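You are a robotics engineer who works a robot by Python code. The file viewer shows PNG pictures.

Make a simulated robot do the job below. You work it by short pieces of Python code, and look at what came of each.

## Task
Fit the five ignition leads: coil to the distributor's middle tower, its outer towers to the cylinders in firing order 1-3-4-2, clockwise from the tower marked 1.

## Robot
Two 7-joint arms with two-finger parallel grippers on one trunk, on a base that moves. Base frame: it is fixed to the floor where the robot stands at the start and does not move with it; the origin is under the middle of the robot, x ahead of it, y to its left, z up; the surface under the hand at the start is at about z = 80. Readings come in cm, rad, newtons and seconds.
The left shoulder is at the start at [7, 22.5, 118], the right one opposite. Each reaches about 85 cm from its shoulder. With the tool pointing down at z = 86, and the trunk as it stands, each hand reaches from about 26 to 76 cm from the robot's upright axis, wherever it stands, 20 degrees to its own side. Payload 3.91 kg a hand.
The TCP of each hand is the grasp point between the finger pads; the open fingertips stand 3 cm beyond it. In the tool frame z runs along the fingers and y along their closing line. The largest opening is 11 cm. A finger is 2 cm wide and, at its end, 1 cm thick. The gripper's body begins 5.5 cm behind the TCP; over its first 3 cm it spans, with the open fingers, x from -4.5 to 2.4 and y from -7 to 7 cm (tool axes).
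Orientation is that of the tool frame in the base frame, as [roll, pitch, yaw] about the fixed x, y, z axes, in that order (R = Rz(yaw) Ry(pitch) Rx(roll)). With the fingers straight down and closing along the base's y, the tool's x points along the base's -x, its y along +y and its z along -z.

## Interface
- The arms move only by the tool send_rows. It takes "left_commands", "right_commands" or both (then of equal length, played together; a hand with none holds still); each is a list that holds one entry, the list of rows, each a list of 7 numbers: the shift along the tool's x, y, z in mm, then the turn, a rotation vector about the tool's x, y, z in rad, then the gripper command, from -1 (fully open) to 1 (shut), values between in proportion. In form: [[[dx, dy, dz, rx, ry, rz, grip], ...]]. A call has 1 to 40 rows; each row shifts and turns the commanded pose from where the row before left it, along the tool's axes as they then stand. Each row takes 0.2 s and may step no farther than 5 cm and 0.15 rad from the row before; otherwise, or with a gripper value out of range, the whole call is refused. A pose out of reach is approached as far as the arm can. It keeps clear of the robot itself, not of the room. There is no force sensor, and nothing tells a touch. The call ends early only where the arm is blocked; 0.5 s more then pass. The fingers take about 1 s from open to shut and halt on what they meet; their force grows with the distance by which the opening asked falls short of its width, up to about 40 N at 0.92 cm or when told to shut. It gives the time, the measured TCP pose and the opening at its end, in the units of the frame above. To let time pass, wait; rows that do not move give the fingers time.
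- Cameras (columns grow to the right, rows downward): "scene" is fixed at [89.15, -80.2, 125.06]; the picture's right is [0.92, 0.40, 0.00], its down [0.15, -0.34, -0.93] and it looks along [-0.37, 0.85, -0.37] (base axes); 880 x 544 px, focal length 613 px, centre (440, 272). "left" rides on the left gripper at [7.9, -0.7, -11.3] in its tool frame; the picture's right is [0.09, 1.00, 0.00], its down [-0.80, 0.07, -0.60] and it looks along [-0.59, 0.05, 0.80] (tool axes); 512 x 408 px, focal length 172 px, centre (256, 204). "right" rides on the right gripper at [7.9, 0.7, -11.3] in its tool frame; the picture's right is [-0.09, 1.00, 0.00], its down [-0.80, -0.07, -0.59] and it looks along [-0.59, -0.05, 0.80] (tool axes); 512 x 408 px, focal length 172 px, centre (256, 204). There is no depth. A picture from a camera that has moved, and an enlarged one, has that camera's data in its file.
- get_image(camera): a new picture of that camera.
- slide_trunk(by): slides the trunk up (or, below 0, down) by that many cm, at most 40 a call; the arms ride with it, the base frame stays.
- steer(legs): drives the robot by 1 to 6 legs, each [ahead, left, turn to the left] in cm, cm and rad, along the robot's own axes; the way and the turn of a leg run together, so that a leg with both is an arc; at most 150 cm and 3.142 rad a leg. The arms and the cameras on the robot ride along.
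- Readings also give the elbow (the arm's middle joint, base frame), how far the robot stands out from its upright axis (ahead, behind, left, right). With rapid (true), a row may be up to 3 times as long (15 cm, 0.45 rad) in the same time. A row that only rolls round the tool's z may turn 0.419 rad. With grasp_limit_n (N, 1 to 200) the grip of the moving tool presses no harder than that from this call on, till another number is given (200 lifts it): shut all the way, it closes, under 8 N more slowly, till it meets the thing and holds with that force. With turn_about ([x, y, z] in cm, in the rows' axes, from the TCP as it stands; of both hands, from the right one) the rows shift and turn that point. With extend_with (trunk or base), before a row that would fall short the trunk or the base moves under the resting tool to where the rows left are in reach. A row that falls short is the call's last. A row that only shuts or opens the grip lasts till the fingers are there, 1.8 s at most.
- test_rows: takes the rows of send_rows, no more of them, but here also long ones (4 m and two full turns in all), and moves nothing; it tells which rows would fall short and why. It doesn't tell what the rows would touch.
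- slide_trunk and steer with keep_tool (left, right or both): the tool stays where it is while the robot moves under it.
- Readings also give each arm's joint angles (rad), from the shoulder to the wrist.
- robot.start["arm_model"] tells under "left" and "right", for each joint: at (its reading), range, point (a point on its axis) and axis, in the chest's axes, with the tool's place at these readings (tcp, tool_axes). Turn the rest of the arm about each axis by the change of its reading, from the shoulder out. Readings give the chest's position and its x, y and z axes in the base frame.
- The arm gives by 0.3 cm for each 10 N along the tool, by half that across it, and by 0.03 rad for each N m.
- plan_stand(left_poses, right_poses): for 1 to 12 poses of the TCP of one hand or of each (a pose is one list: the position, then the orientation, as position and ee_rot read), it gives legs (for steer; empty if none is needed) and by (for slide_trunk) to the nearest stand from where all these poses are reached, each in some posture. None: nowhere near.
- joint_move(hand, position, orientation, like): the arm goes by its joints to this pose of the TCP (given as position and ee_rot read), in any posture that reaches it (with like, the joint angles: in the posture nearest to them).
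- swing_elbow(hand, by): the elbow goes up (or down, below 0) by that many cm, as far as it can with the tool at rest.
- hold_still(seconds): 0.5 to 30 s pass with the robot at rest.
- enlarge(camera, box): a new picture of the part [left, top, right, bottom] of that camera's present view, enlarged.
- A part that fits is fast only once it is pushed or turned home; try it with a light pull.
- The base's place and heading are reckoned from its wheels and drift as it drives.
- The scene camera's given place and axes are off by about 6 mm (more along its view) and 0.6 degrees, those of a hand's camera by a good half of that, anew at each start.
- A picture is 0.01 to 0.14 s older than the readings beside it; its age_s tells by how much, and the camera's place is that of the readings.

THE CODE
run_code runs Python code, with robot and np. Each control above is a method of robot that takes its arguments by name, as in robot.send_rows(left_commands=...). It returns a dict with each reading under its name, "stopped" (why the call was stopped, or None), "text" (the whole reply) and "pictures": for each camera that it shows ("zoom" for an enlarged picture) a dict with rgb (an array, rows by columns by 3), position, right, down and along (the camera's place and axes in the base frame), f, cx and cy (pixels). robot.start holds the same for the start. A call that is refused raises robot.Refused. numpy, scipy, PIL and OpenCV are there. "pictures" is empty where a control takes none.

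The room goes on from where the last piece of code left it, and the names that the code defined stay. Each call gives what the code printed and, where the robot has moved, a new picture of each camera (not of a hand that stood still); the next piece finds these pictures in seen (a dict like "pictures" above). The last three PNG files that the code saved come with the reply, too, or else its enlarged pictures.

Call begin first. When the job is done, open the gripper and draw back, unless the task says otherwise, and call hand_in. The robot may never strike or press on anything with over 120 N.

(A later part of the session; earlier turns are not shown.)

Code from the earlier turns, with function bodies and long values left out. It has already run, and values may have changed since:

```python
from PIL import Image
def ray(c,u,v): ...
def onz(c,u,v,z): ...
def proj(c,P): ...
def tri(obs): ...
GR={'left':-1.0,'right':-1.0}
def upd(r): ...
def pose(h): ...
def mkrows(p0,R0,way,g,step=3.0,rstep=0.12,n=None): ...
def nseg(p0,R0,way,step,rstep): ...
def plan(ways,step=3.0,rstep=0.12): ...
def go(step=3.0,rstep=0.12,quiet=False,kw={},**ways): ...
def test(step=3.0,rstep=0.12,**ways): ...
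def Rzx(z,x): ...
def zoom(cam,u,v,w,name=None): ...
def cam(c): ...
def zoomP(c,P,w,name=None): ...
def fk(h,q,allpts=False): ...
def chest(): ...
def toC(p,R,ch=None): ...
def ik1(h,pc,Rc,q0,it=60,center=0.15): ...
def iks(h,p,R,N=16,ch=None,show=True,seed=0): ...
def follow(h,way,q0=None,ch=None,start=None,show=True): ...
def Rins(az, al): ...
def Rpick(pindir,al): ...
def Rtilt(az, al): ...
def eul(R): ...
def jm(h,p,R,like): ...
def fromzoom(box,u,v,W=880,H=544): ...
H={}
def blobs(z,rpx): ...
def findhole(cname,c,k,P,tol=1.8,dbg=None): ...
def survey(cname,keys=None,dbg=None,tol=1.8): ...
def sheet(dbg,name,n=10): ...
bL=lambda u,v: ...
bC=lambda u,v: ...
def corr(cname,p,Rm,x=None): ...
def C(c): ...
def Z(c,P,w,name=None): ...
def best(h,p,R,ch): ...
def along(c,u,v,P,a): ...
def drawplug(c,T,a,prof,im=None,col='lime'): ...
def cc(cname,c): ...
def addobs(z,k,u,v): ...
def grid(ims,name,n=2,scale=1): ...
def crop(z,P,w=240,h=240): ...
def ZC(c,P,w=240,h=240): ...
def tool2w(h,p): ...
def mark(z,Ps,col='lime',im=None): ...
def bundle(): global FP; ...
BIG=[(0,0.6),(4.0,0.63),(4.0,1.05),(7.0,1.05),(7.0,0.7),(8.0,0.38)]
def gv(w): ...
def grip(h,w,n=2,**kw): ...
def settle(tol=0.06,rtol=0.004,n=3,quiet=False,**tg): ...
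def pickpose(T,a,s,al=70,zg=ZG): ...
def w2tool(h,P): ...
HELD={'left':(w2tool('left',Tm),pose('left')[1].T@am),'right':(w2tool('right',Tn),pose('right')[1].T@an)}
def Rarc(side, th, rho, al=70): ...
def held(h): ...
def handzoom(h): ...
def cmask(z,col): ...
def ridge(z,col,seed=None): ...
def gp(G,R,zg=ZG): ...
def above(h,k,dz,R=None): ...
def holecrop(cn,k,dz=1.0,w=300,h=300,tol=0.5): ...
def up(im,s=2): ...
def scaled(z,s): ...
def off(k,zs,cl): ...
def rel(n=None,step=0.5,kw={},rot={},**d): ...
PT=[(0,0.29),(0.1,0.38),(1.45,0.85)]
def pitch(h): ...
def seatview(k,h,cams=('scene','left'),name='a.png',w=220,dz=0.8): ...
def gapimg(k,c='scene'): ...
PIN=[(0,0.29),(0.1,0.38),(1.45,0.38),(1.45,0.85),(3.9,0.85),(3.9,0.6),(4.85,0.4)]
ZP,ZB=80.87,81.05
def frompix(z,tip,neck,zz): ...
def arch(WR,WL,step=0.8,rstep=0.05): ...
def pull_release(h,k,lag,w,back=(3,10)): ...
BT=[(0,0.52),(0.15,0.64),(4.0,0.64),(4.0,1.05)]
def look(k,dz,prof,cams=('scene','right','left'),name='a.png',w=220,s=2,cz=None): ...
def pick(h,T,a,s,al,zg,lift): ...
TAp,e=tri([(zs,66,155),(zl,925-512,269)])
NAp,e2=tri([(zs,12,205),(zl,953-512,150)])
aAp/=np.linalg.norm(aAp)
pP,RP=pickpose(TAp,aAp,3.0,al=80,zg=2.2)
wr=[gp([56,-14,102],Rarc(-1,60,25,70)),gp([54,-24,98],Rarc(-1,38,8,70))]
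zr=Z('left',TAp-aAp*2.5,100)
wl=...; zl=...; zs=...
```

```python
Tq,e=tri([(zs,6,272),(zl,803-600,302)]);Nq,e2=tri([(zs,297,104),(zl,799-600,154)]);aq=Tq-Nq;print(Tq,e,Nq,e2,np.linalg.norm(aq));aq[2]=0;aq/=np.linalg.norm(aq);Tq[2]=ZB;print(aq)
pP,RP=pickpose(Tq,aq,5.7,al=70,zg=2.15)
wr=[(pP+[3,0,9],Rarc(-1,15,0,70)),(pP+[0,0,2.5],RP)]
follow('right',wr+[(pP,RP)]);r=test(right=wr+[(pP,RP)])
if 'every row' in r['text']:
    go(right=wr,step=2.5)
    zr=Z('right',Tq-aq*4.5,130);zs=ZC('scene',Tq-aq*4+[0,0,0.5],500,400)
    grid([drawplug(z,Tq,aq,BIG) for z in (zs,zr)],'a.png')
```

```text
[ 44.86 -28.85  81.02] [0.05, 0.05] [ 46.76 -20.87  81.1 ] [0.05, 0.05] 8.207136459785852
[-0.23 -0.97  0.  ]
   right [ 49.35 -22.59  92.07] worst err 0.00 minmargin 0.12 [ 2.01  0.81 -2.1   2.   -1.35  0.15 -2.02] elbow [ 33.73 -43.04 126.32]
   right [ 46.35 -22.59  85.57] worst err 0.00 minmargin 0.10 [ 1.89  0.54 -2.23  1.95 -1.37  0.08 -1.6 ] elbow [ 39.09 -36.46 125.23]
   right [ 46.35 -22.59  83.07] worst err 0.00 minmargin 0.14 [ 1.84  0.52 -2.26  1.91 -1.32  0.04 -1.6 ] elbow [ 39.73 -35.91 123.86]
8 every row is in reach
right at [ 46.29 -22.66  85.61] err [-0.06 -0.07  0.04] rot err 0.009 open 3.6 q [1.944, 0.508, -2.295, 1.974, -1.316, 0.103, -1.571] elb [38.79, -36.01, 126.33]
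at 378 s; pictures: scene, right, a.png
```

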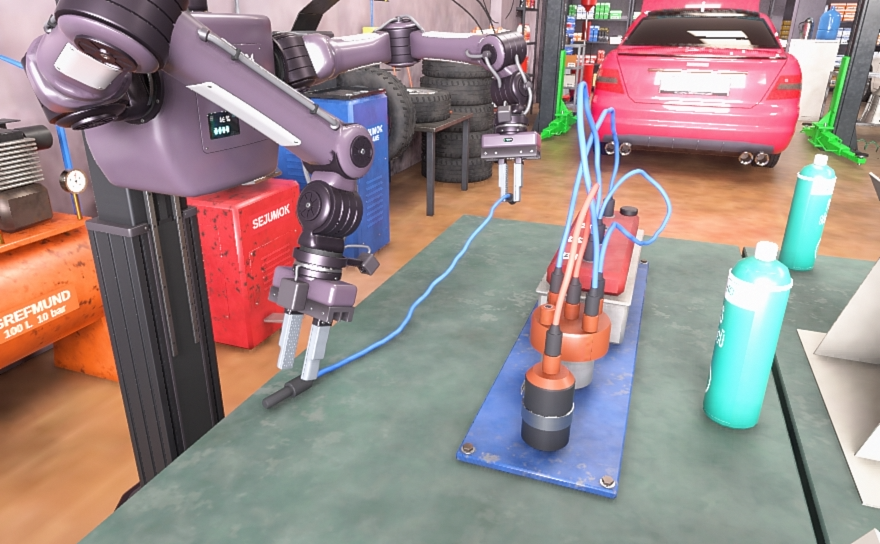

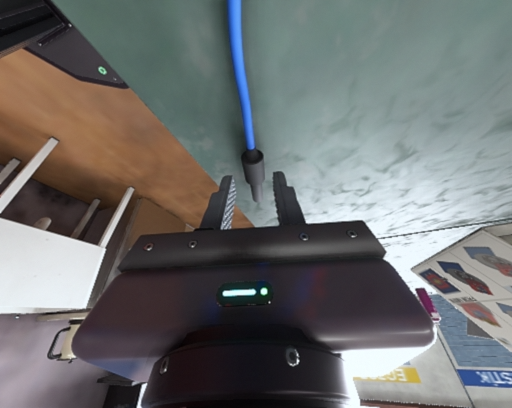

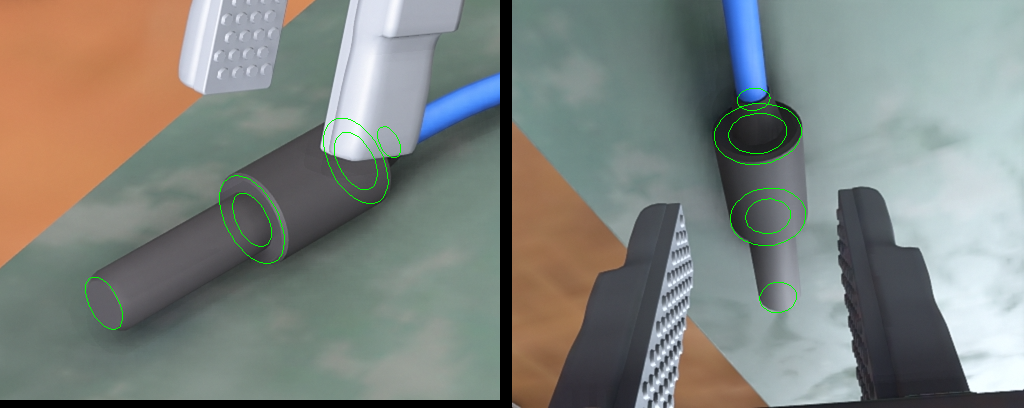

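```python
ok=pick('right',Tq,aq,5.7,70,2.15,[0.2,0.4,1.5])
WR=[gp([52,-22.5,91],Rarc(-1,25,3),2.15),gp([57,-25,98],Rarc(-1,50,25),2.15),gp([60,-30,102],Rarc(-1,72,45),2.15),gp([62,-34,104],Rarc(-1,90,60),2.15)]
WL=[gp([57,33.5,95],Rarc(1,30,10,80),2.2),gp([59,23,98],Rarc(1,52,30,80),2.2),gp([63,8,101],Rarc(1,72,55,80),2.2),gp([67,-7,99],Rarc(1,90,72,80),2.2)]
follow('right',WR);follow('left',WL);r=test(right=WR,left=WL)
if ok and 'every row' in r['text']: arch(WR,WL)
grid([handzoom('right'),handzoom('left')],'b.png')
```

```text
right at [ 46.33 -22.65  84.41] err [-0.02 -0.06  0.14] rot err 0.007 open 3.6 q [1.911, 0.503, -2.304, 1.95, -1.295, 0.087, -1.573] elb [39.33, -35.7, 125.97]
right moved [-0.05  0.01 -1.34] to [ 46.28 -22.64  83.07] open 3.58 
right opening 1.9 None
(array([-5.37,  0.03,  4.1 ]), array([-0.94,  0.  ,  0.34])) [-5.41 -0.31  4.09]
right moved [-0.07  0.34  1.53] to [ 46.61 -22.3   84.61] open 1.9 
   right [ 51.89 -22.69  93.14] worst err 0.00 minmargin 0.18 [ 2.01  0.93 -2.07  1.96 -1.24  0.19 -2.12] elbow [ 31.38 -45.56 125.33]
   right [ 56.15 -25.93  99.74] worst err 0.00 minmargin 0.25 [ 1.84  1.39 -1.76  2.03 -0.99  0.18 -2.17] elbow [ 20.68 -51.64 119.68]
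   right [ 58.57 -31.13 103.14] worst err 0.00 minmargin 0.47 [ 1.59  1.65 -1.61  2.04 -0.56  0.23 -1.99] elbow [ 13.05 -52.54 117.98]
   right [ 60.25 -35.01 104.74] worst err 0.00 minmargin 0.47 [ 1.44  1.73 -1.6   2.03 -0.21  0.2  -1.7 ] elbow [ 10.63 -52.4  118.4 ]
   left [56.62 34.24 97.04] worst err 0.00 minmargin 0.21 [ 1.96  1.26 -1.93  1.7  -1.25  0.35 -2.59] elbow [ 24.04  50.5  121.52]
   left [57.92 24.24 99.46] worst err 0.00 minmargin 0.30 [ 1.65  1.45 -1.69  2.04 -0.71  0.2  -2.18] elbow [ 19.11  52.08 118.2 ]
   left [ 61.23   9.06 101.75] worst err 0.00 minmargin 0.31 [ 1.31  1.13 -1.57  2.2  -0.14 -0.56 -1.91] elbow [ 27.77  48.77 114.19]
   left [64.94 -6.33 99.38] worst err 0.00 minmargin 0.35 [ 1.19  0.44 -1.73  1.81  0.59 -1.01 -2.08] elbow [ 39.48  33.36 107.21]
22 every row is in reach
[ 51.93 -22.75  93.05] [56.7  34.09 97.33] (1.9, 1.55) err 0.12 0.33
[ 55.86 -25.84  99.86] [57.86 24.25 99.67] (1.9, 1.55) err 0.32 0.22
[ 58.77 -31.18 103.06] [ 61.15   8.96 101.43] (1.9, 1.55) err 0.22 0.34
[ 60.26 -34.94 104.69] [65.1  -6.22 99.42] (1.9, 1.55) err 0.08 0.20
at 401 s; pictures: scene, right, left, a.png, b.png
```

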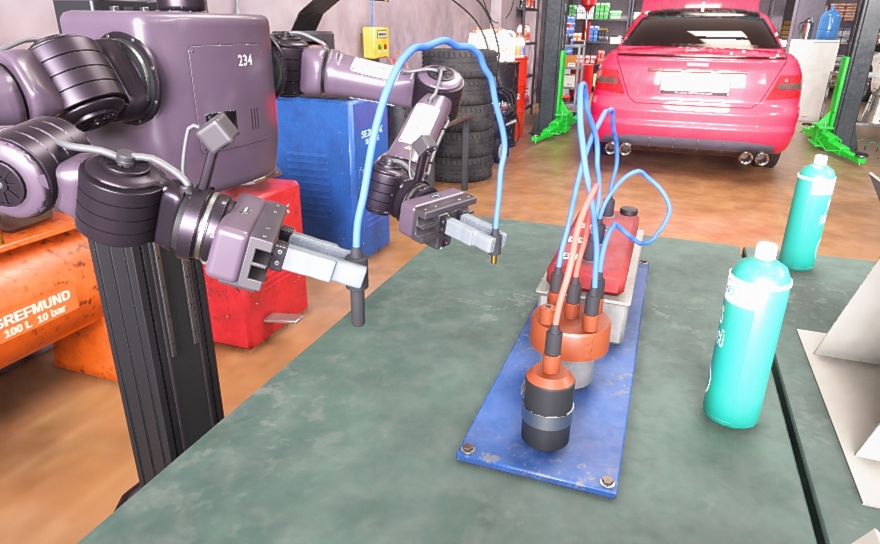

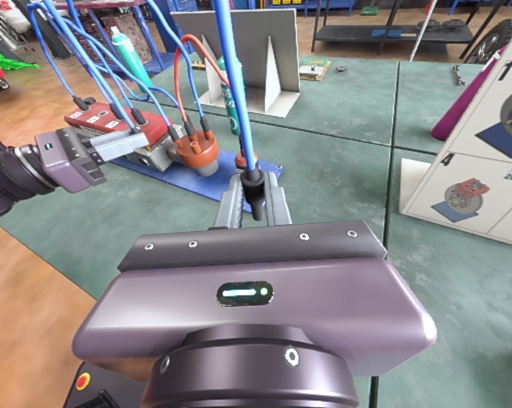

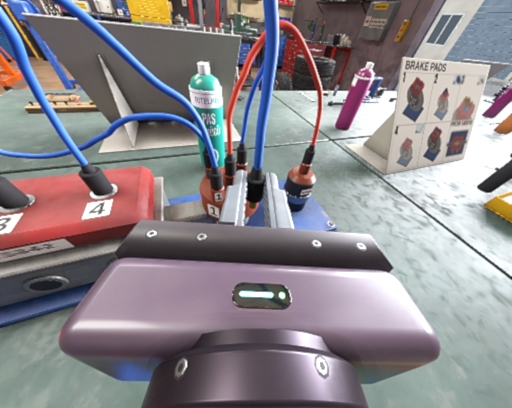

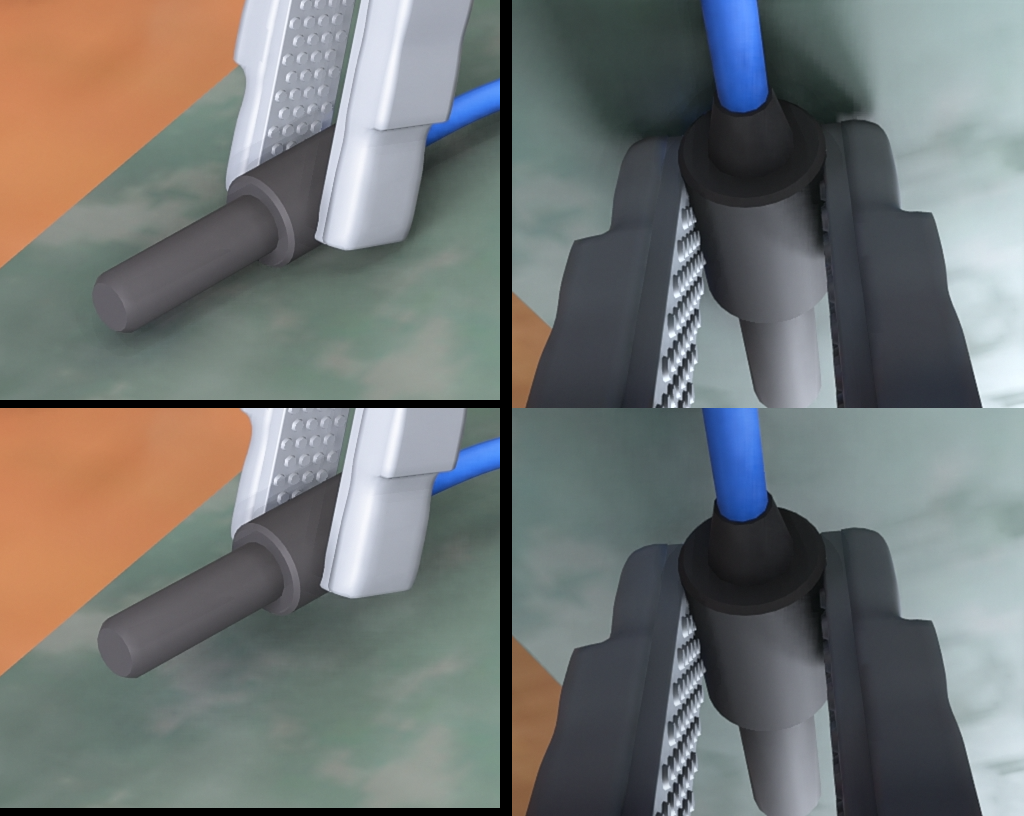

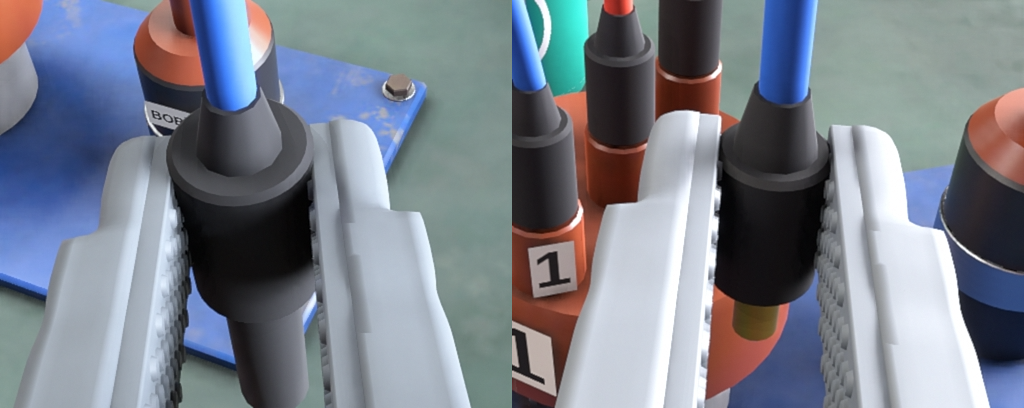

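```python
RF=Rins(-18,80)
t,a=HELD['left'];HELD['left']=(t+0.1*a+[0,0,0.05],a)
wl=[above('left','NR',3,RF),above('left','NR',1.5,RF)];follow('left',wl)
go(left=wl,step=1.0)
zf,i1=look('NR',1.5,PT)
```

```text
left [73.44 -8.72 98.78] worst err 0.00 minmargin 0.70 [ 1.3   0.3  -1.74  1.47  0.27 -0.87 -1.72] elbow [ 41.69  29.13 109.95]
   left [73.44 -8.72 97.28] worst err 0.00 minmargin 0.68 [ 1.28  0.28 -1.76  1.44  0.31 -0.85 -1.74] elbow [ 41.58  28.78 109.28]
left at [73.31 -8.81 97.28] err [-0.13 -0.09 -0.  ] rot err 0.002 open 1.55 q [1.33, 0.279, -1.813, 1.461, 0.307, -0.876, -1.677] elb [41.81, 28.68, 110.53]
NR [('scene', True), ('right', True), ('left', True)]
at 403 s; pictures: scene, left, a.png
```

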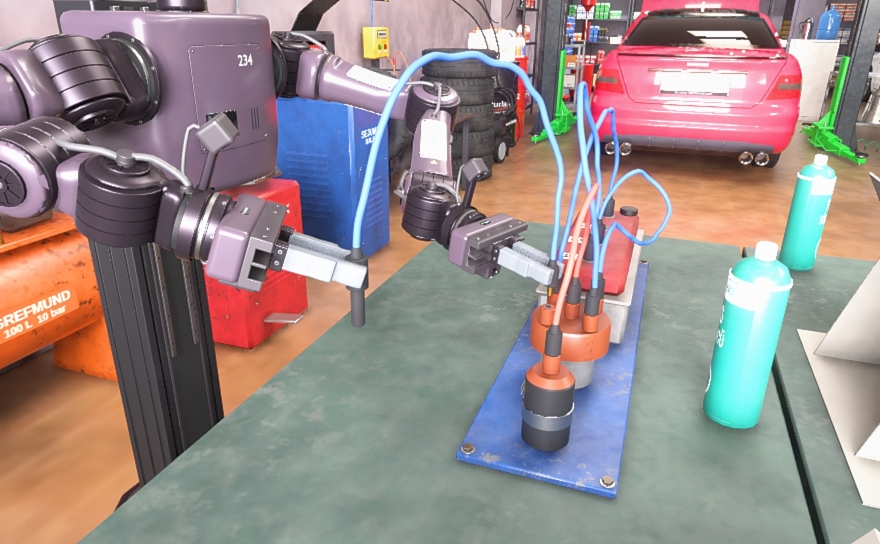

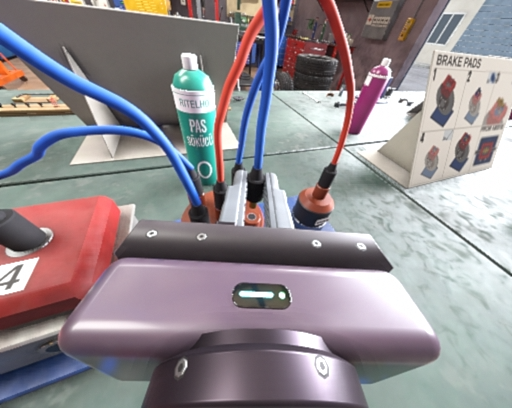

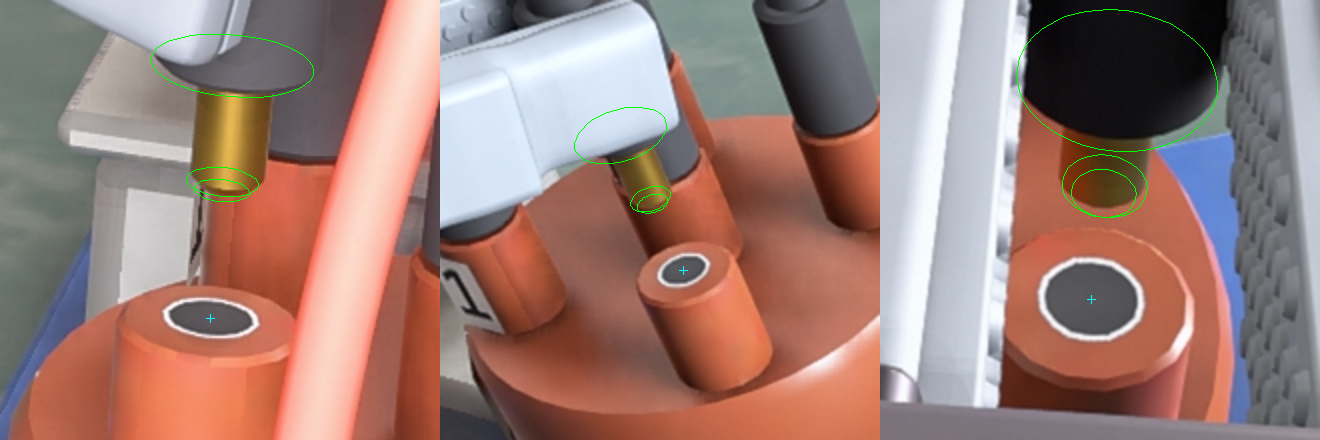

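```python
o=off('NR',zf,[(227,185),(212,198),(221,186)])
rel(left=np.array([0,0,0.5])-o)
zf,i1=look('NR',0.5,PT)
```

```text
NR tip - hole [0.05 0.02 1.57] [0.0, 0.01, 0.01]
left moved [ 0.07 -0.14 -0.91] to [73.38 -8.95 96.37] open 1.55 
NR [('scene', True), ('right', True), ('left', True)]
at 404 s; pictures: scene, left, a.png
```

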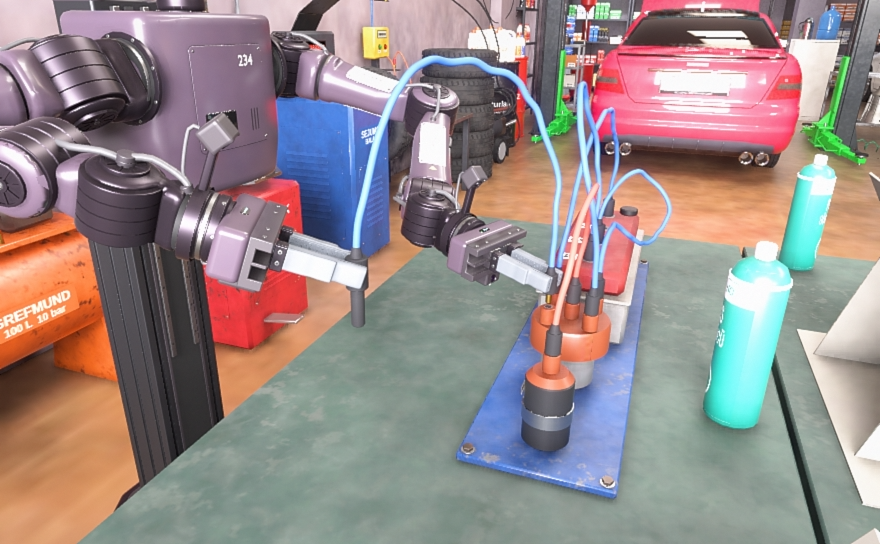

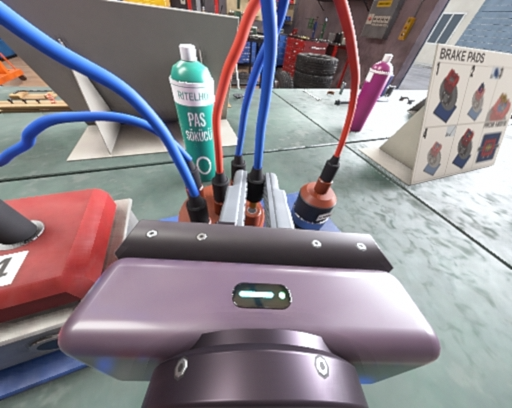

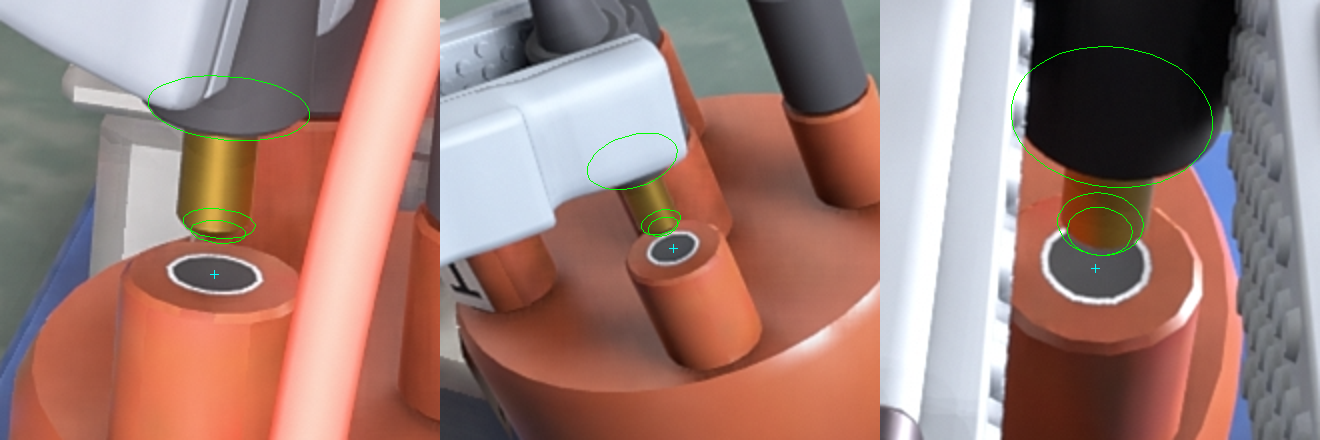

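```python
o=off('NR',zf,[(214,225),(220,221),(223,225)])
rel(left=[-o[0]*0.8,-o[1]*0.8,-0.3],n=2)
rel(left=[0,0,-0.95],n=5);print(pitch('left'))
seatview('NR','left',cams=('scene','right'))
```

```text
NR tip - hole [-0.03 -0.02  0.61] [0.03, 0.03, 0.0]
left moved [ 0.09  0.11 -0.57] to [73.47 -8.84 95.8 ] open 1.55 
left moved [-0.11  0.02 -0.63] to [73.36 -8.82 95.17] open 1.55 
80.44430149008421
at 407 s; pictures: scene, left, a.png
```

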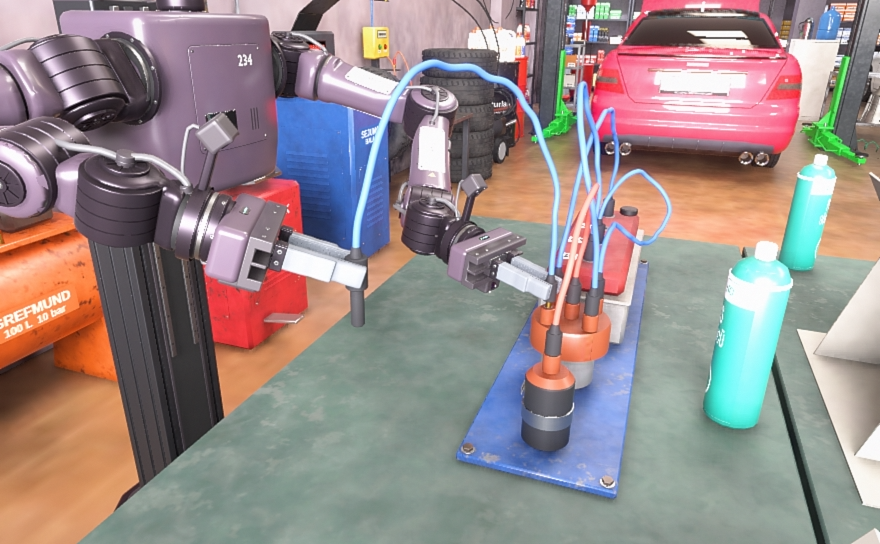

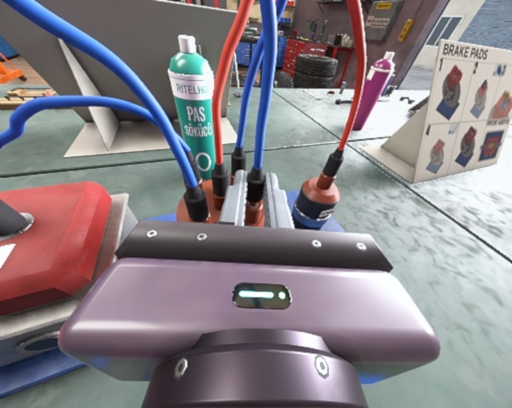

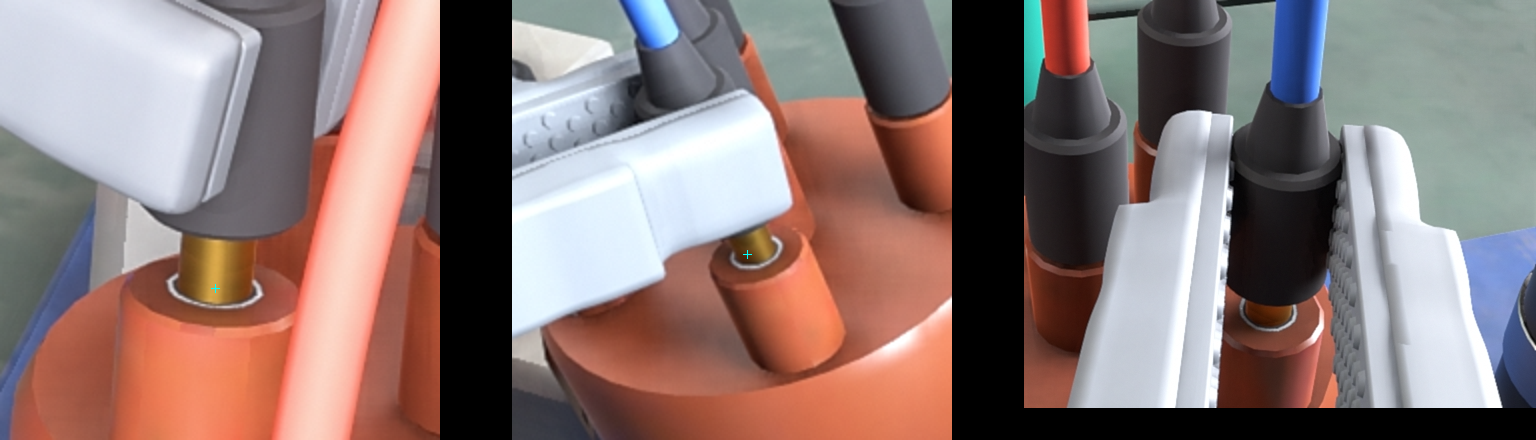

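```python
rel(left=[0,0,-1.65],n=10);print(pitch('left'))
seatview('NR','left',cams=('scene','right'))
```

```text
left moved [-0.01  0.   -0.87] to [73.35 -8.82 94.3 ] open 1.55 
81.13473828303943
at 409 s; pictures: scene, left, a.png
```

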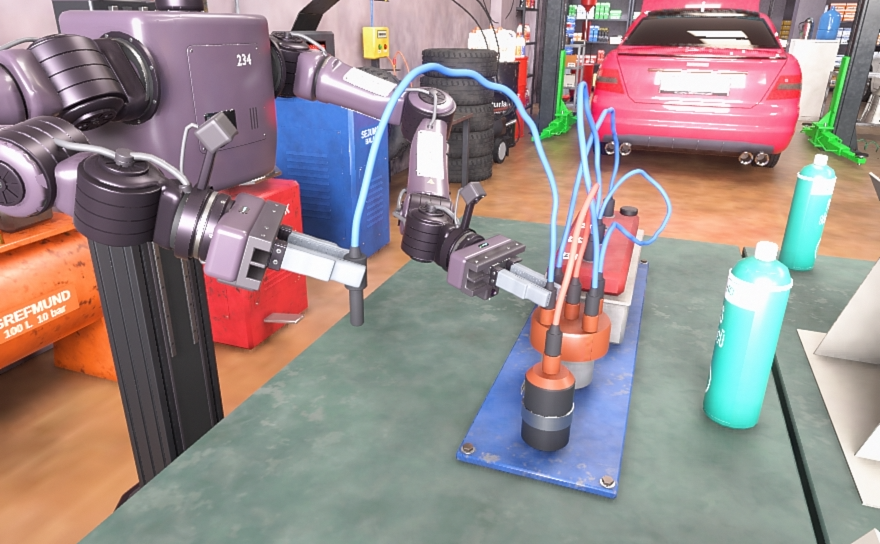

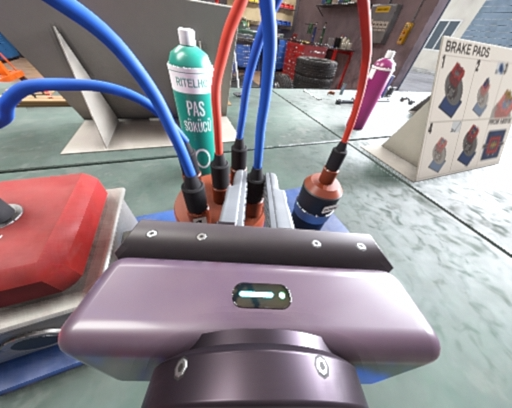

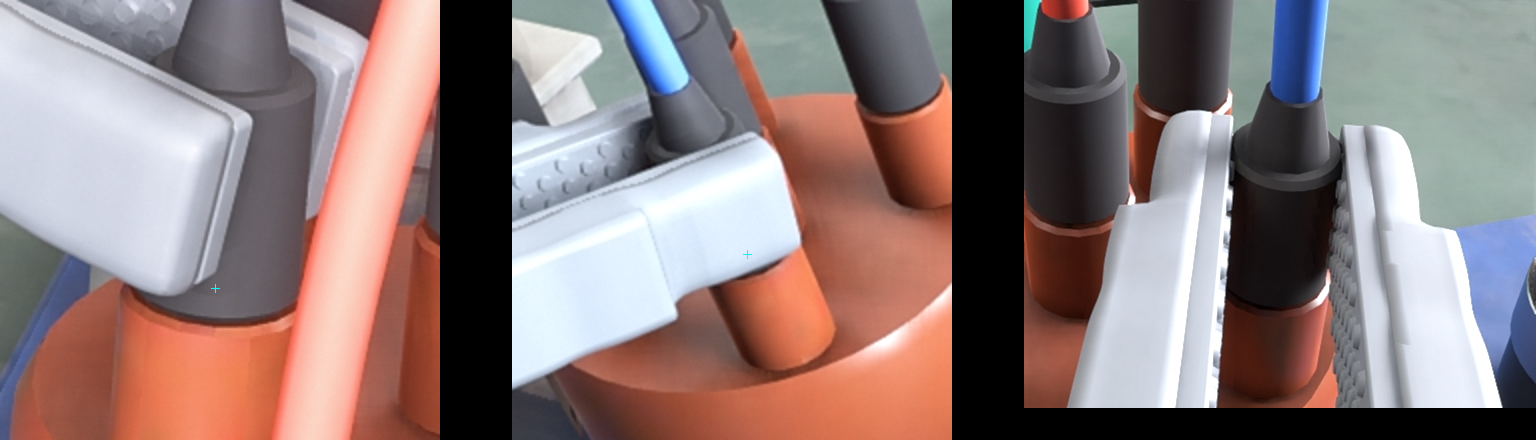

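```python
pull_release('left','NR',0.9,2.4,back=(4,13))
GR['left']=-1.0
wl=[([60,15,102],Rins(-35,72)),([66,48,102],Rins(-65,65))]
follow('left',wl);r=test(left=wl)
if 'every row' in r['text']: go(left=wl)
RC=Rins(31,70)
t,a=HELD['right'];t=t+0.15*a;t[1]=0;HELD['right']=(t,a)
wr=[gp([57,-17,105],Rins(40,70),2.15),gp([58,3,105],Rins(40,70),2.15),gp([66,21,104],Rins(33,70),2.15),above('right','c2',3.5,RC),above('right','c2',-5,RC)]
follow('right',wr);r=test(right=wr)
if 'every row' in r['text']: go(right=wr[:2],step=1.2,rstep=0.05)
```

```text
left moved [ 0.05 -0.02  0.05] to [73.4  -8.84 94.35] open 1.55 
80.09956429649534
left moved [-0.01  0.01  0.  ] to [73.39 -8.83 94.35] open 1.55 
left opening 2.45 None
left at [61.18 -4.79 99.54] err [-0.11  0.02  0.1 ] rot err 0.005 open 2.45 q [1.499, 0.445, -2.077, 1.969, 0.66, -1.164, -1.84] elb [41.35, 33.85, 114.81]
   left [ 60.  15. 102.] worst err 0.00 minmargin 0.28 [ 1.36  1.36 -1.66  2.22 -0.06 -0.27 -1.7 ] elbow [ 21.4   51.17 116.07]
   left [ 66.  48. 102.] worst err 0.00 minmargin 0.34 [ 1.73  1.04 -2.08  0.68 -0.76  1.44 -2.47] elbow [ 30.04  47.26 119.63]
19 every row is in reach
left at [ 66.12  47.74 101.95] err [ 0.12 -0.26 -0.05] rot err 0.002 open 10.99 q [1.798, 1.134, -2.166, 0.846, -0.424, 1.386, -2.173] elb [27.42, 49.17, 120.32]
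   right [ 55.45 -18.3  105.74] worst err 0.00 minmargin 0.17 [ 1.62  1.6  -1.76  2.35 -0.24 -0.07 -1.65] elbow [ 14.67 -52.62 117.75]
   right [ 56.45   1.7  105.74] worst err 0.00 minmargin 0.15 [ 1.41  0.87 -1.53  2.25 -0.35 -0.67 -1.45] elbow [ 34.07 -44.29 114.91]
   right [ 64.31  19.9  104.74] worst err 0.00 minmargin 0.34 [ 1.37  0.14 -1.49  1.59 -0.37 -0.88 -1.46] elbow [ 42.93 -24.89 112.28]
   right [ 74.59  26.35 102.26] worst err 0.00 minmargin 0.18 [ 1.38 -0.23 -1.52  0.88 -0.24 -0.58 -1.59] elbow [ 41.81 -13.95 112.67]
   right [74.59 26.35 93.76] worst err 0.00 minmargin 0.11 [ 1.24 -0.29 -1.63  0.72 -0.05 -0.5  -1.65] elbow [ 40.15 -12.18 108.76]
28 every row is in reach
right at [ 56.5    1.55 105.69] err [ 0.05 -0.15 -0.05] rot err 0.005 open 1.9 q [1.894, 0.819, -2.009, 2.271, -0.185, -0.644, -1.241] elb [34.32, -43.1, 123.89]
at 429 s; pictures: scene, right, left, a.png
```

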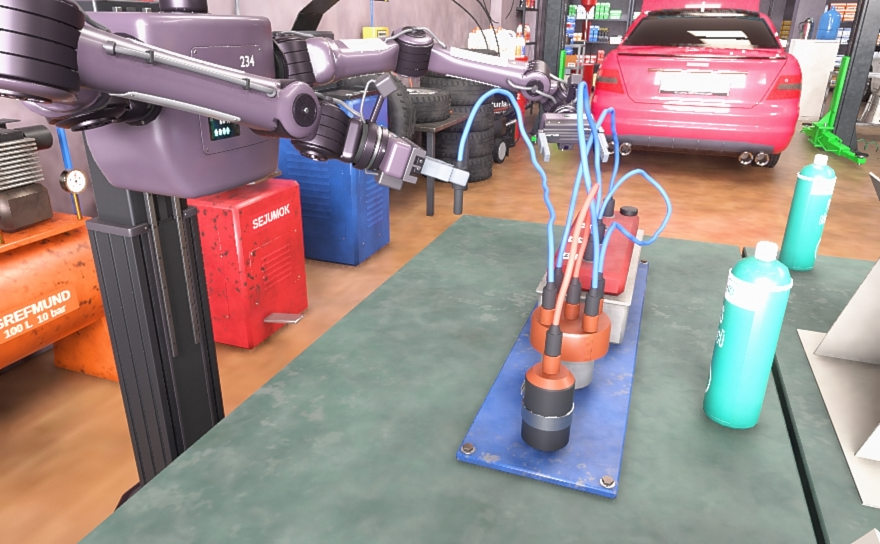

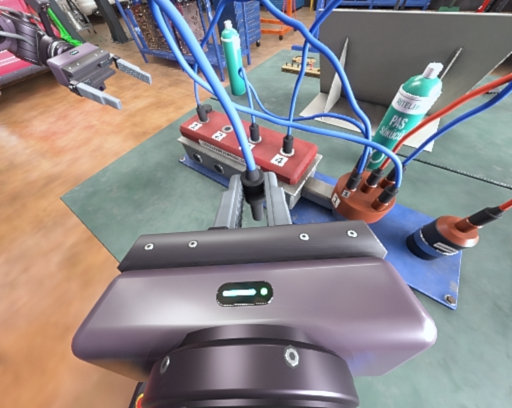

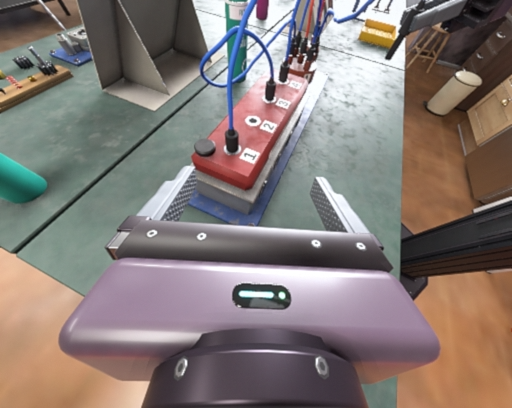

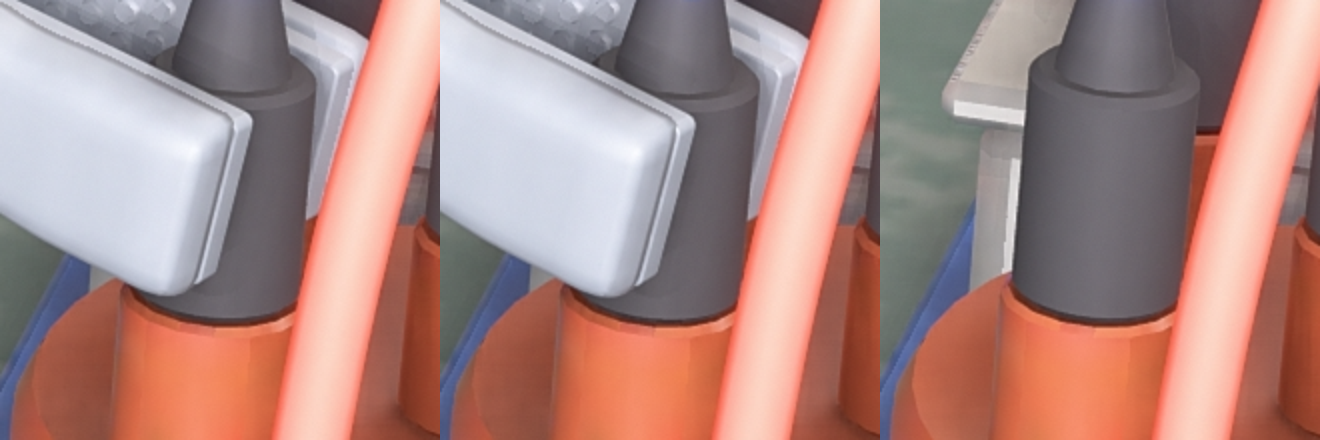

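```python
go(right=wr[2:3],step=1.0,rstep=0.05)
Th,ah=held('right')
grid([drawplug(ZC(c,Th-ah*3.5,400,400),Th,ah,BIG) for c in ('scene','left')]+[handzoom('right')],'a.png',n=3)
```

```text
right at [ 64.17  19.99 104.79] err [-0.14  0.09  0.05] rot err 0.009 open 1.9 q [1.721, 0.103, -1.803, 1.618, -0.429, -0.78, -0.986] elb [43.09, -23.44, 121.86]
at 433 s; pictures: scene, right, a.png
```

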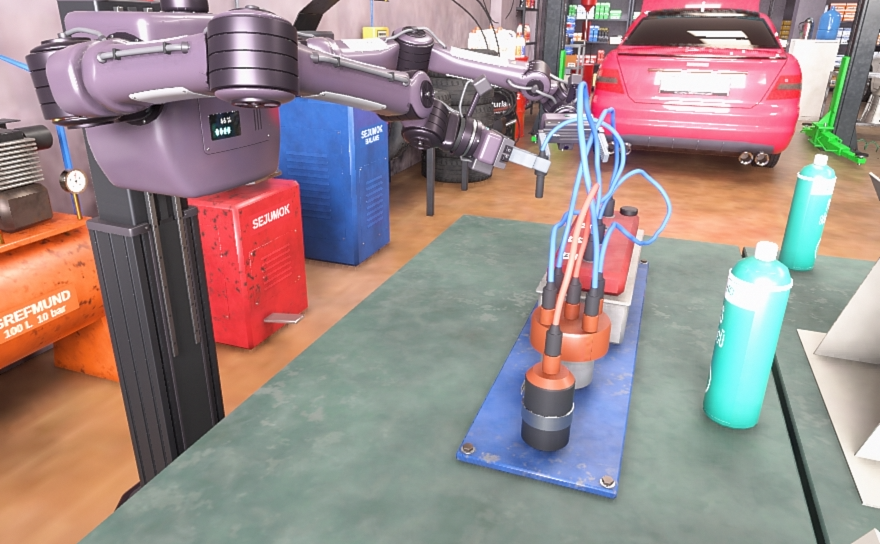

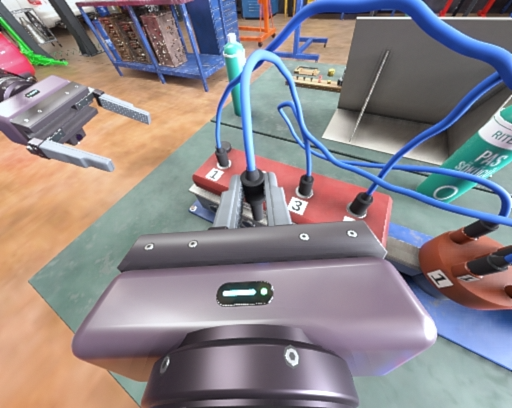

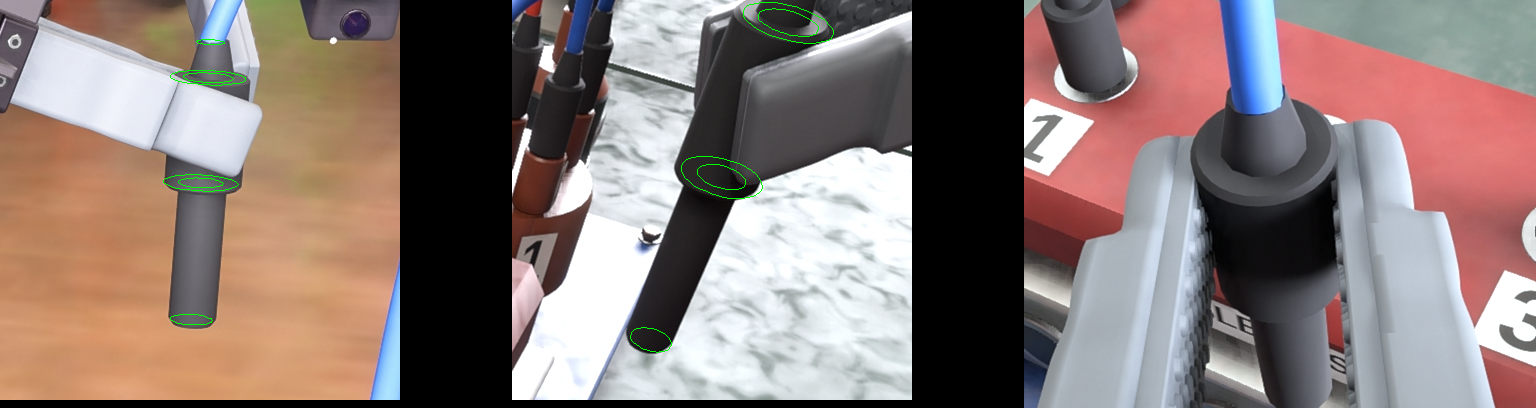

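```python
go(right=[above('right','c2',3.5,RC),above('right','c2',1.5,RC)],step=0.8)
zf,i1=look('c2',1.5,BT,w=400,s=1,cz=2.5)
Image.fromarray(cam('left')['rgb']).save('b.png')
```

```text
right at [ 74.58  26.28 100.24] err [-0.01 -0.07 -0.02] rot err 0.008 open 1.9 q [1.574, -0.257, -1.892, 0.899, -0.284, -0.504, -1.112] elb [42.01, -12.95, 117.5]
c2 [('scene', False), ('right', False), ('left', True)]
at 438 s; pictures: scene, right, a.png, b.png
```

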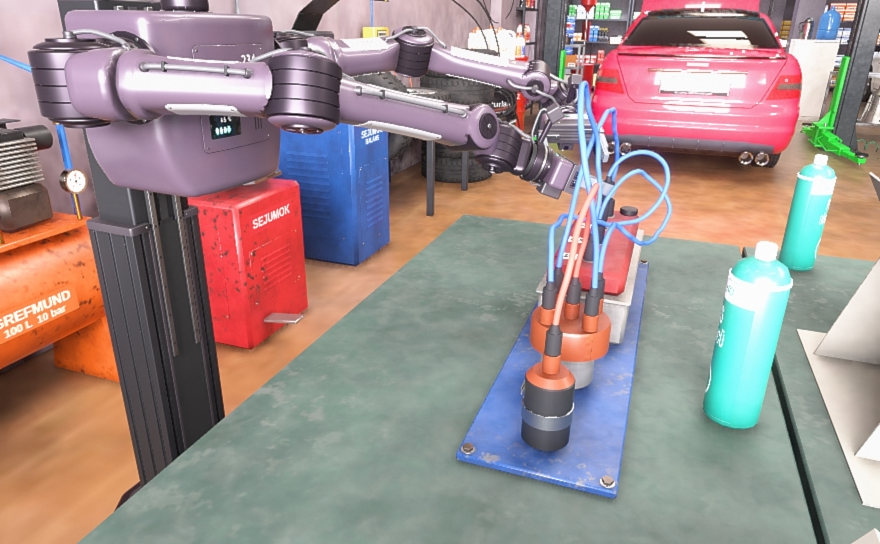

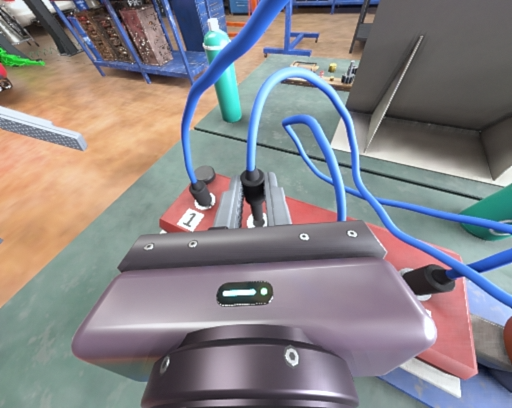

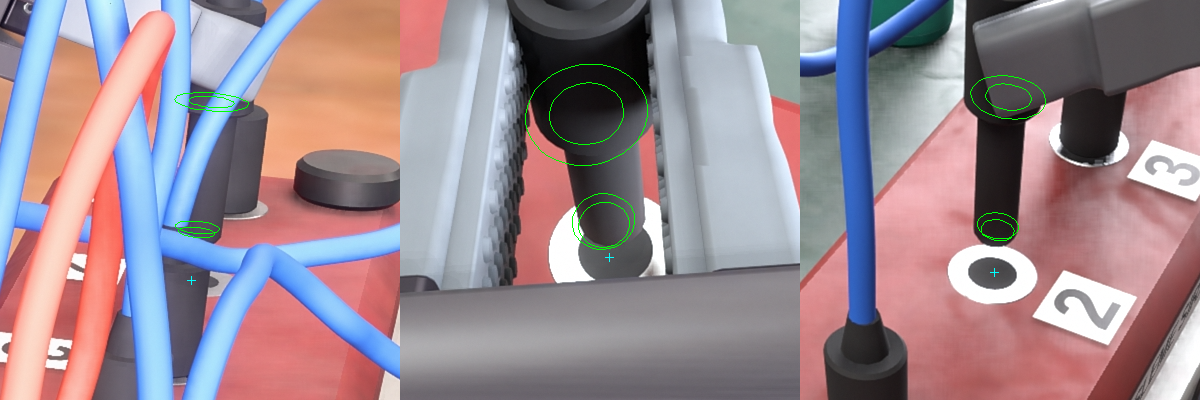

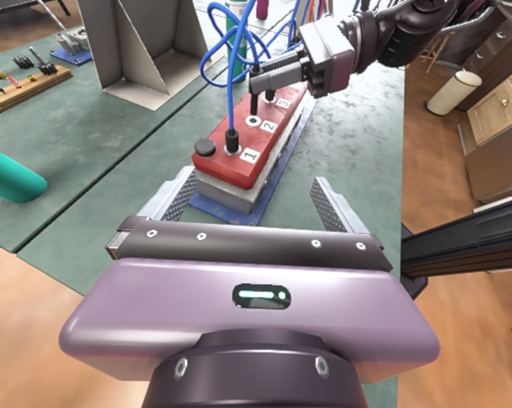

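```python
rel(right=[-0.06,0,-0.85])
zf,i1=look('c2',0.5,BT,w=200,s=2,cz=0.8)
```

```text
right moved [-0.07  0.03 -0.9 ] to [74.51 26.31 99.34] open 1.9 
c2 [('scene', False), ('right', False), ('left', False)]
at 439 s; pictures: scene, right, a.png
```

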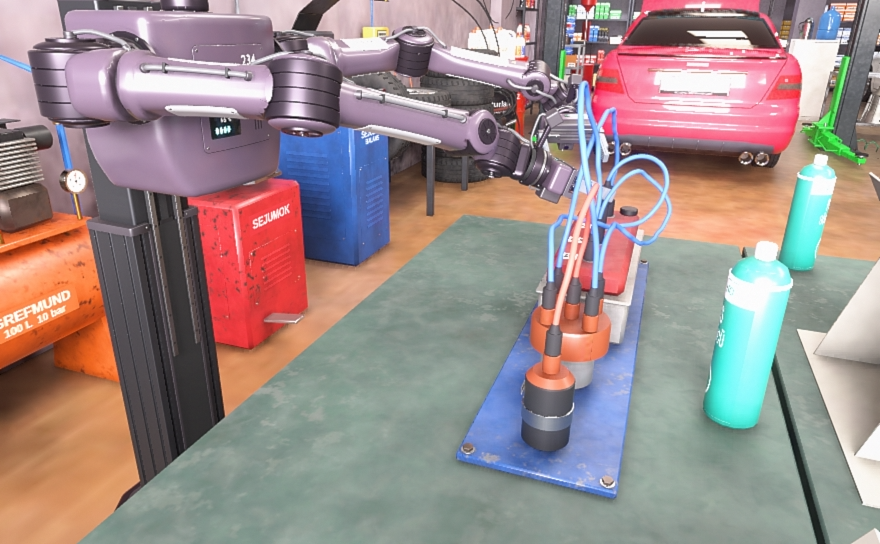

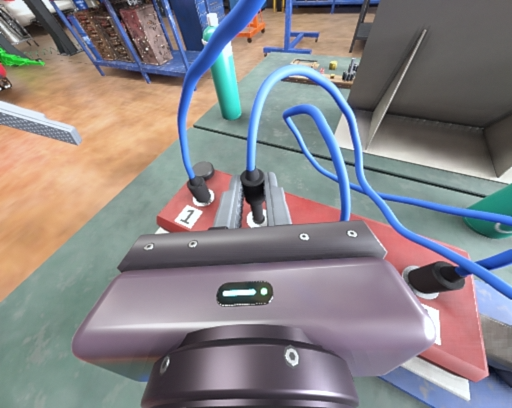

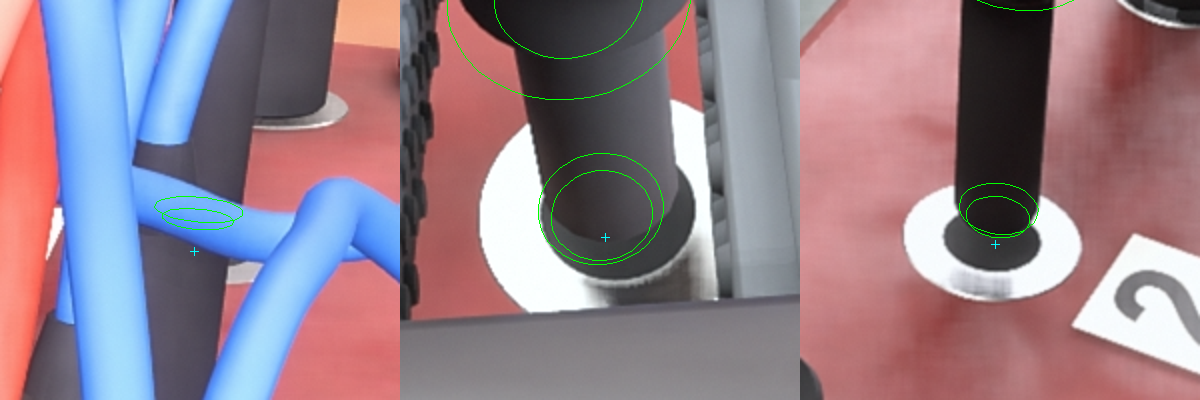

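```python
print(pitch('right'))
rel(right=[0,0,-2.4],n=10);print(pitch('right'))
seatview('c2','right',cams=('left',),dz=1.5)
Image.fromarray(Z('left',[74,18,96],130)['rgb']).save('b.png')
```

```text
69.61483480857888
right moved [ 0.12 -0.08 -2.16] to [74.63 26.23 97.18] open 1.9 
70.13025250242958
at 441 s; pictures: scene, right, a.png, b.png
```

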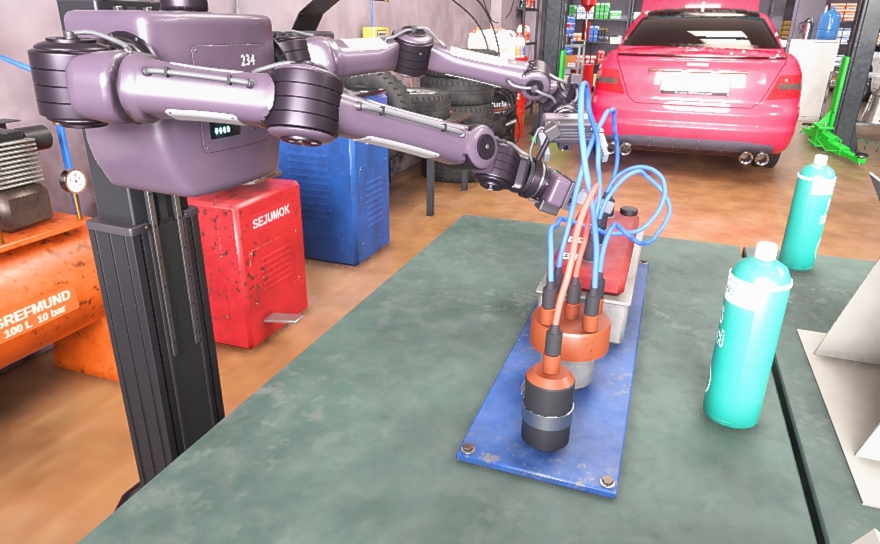

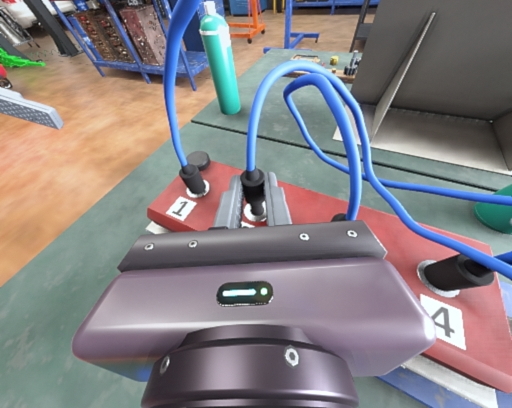

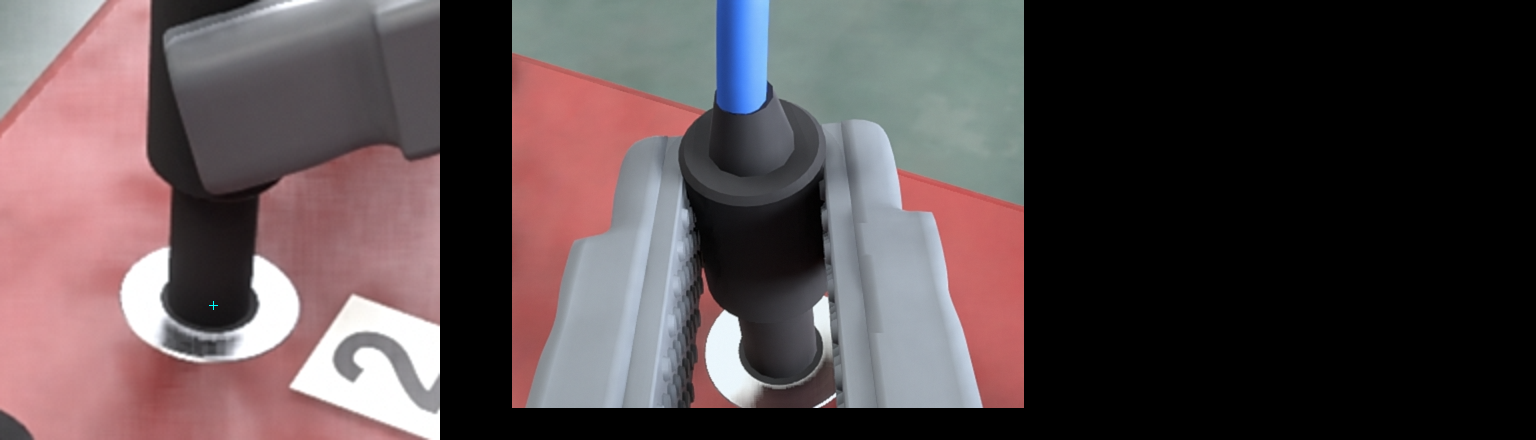

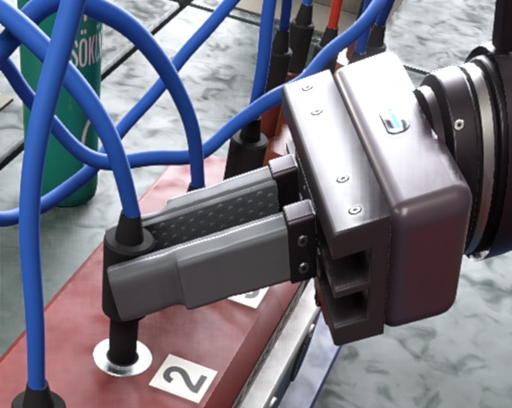

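```python
rel(right=[0,0,-3.0],n=14);print(pitch('right'))
rel(right=[0,0,-0.2],n=2)
seatview('c2','right',cams=('left',),dz=0.8)
```

```text
right moved [ 0.03 -0.14 -2.44] to [74.66 26.09 94.74] open 1.9 
70.645699674085
right moved [-0.01 -0.01  0.  ] to [74.65 26.08 94.74] open 1.9
at 445 s; pictures: scene, right, a.png
```

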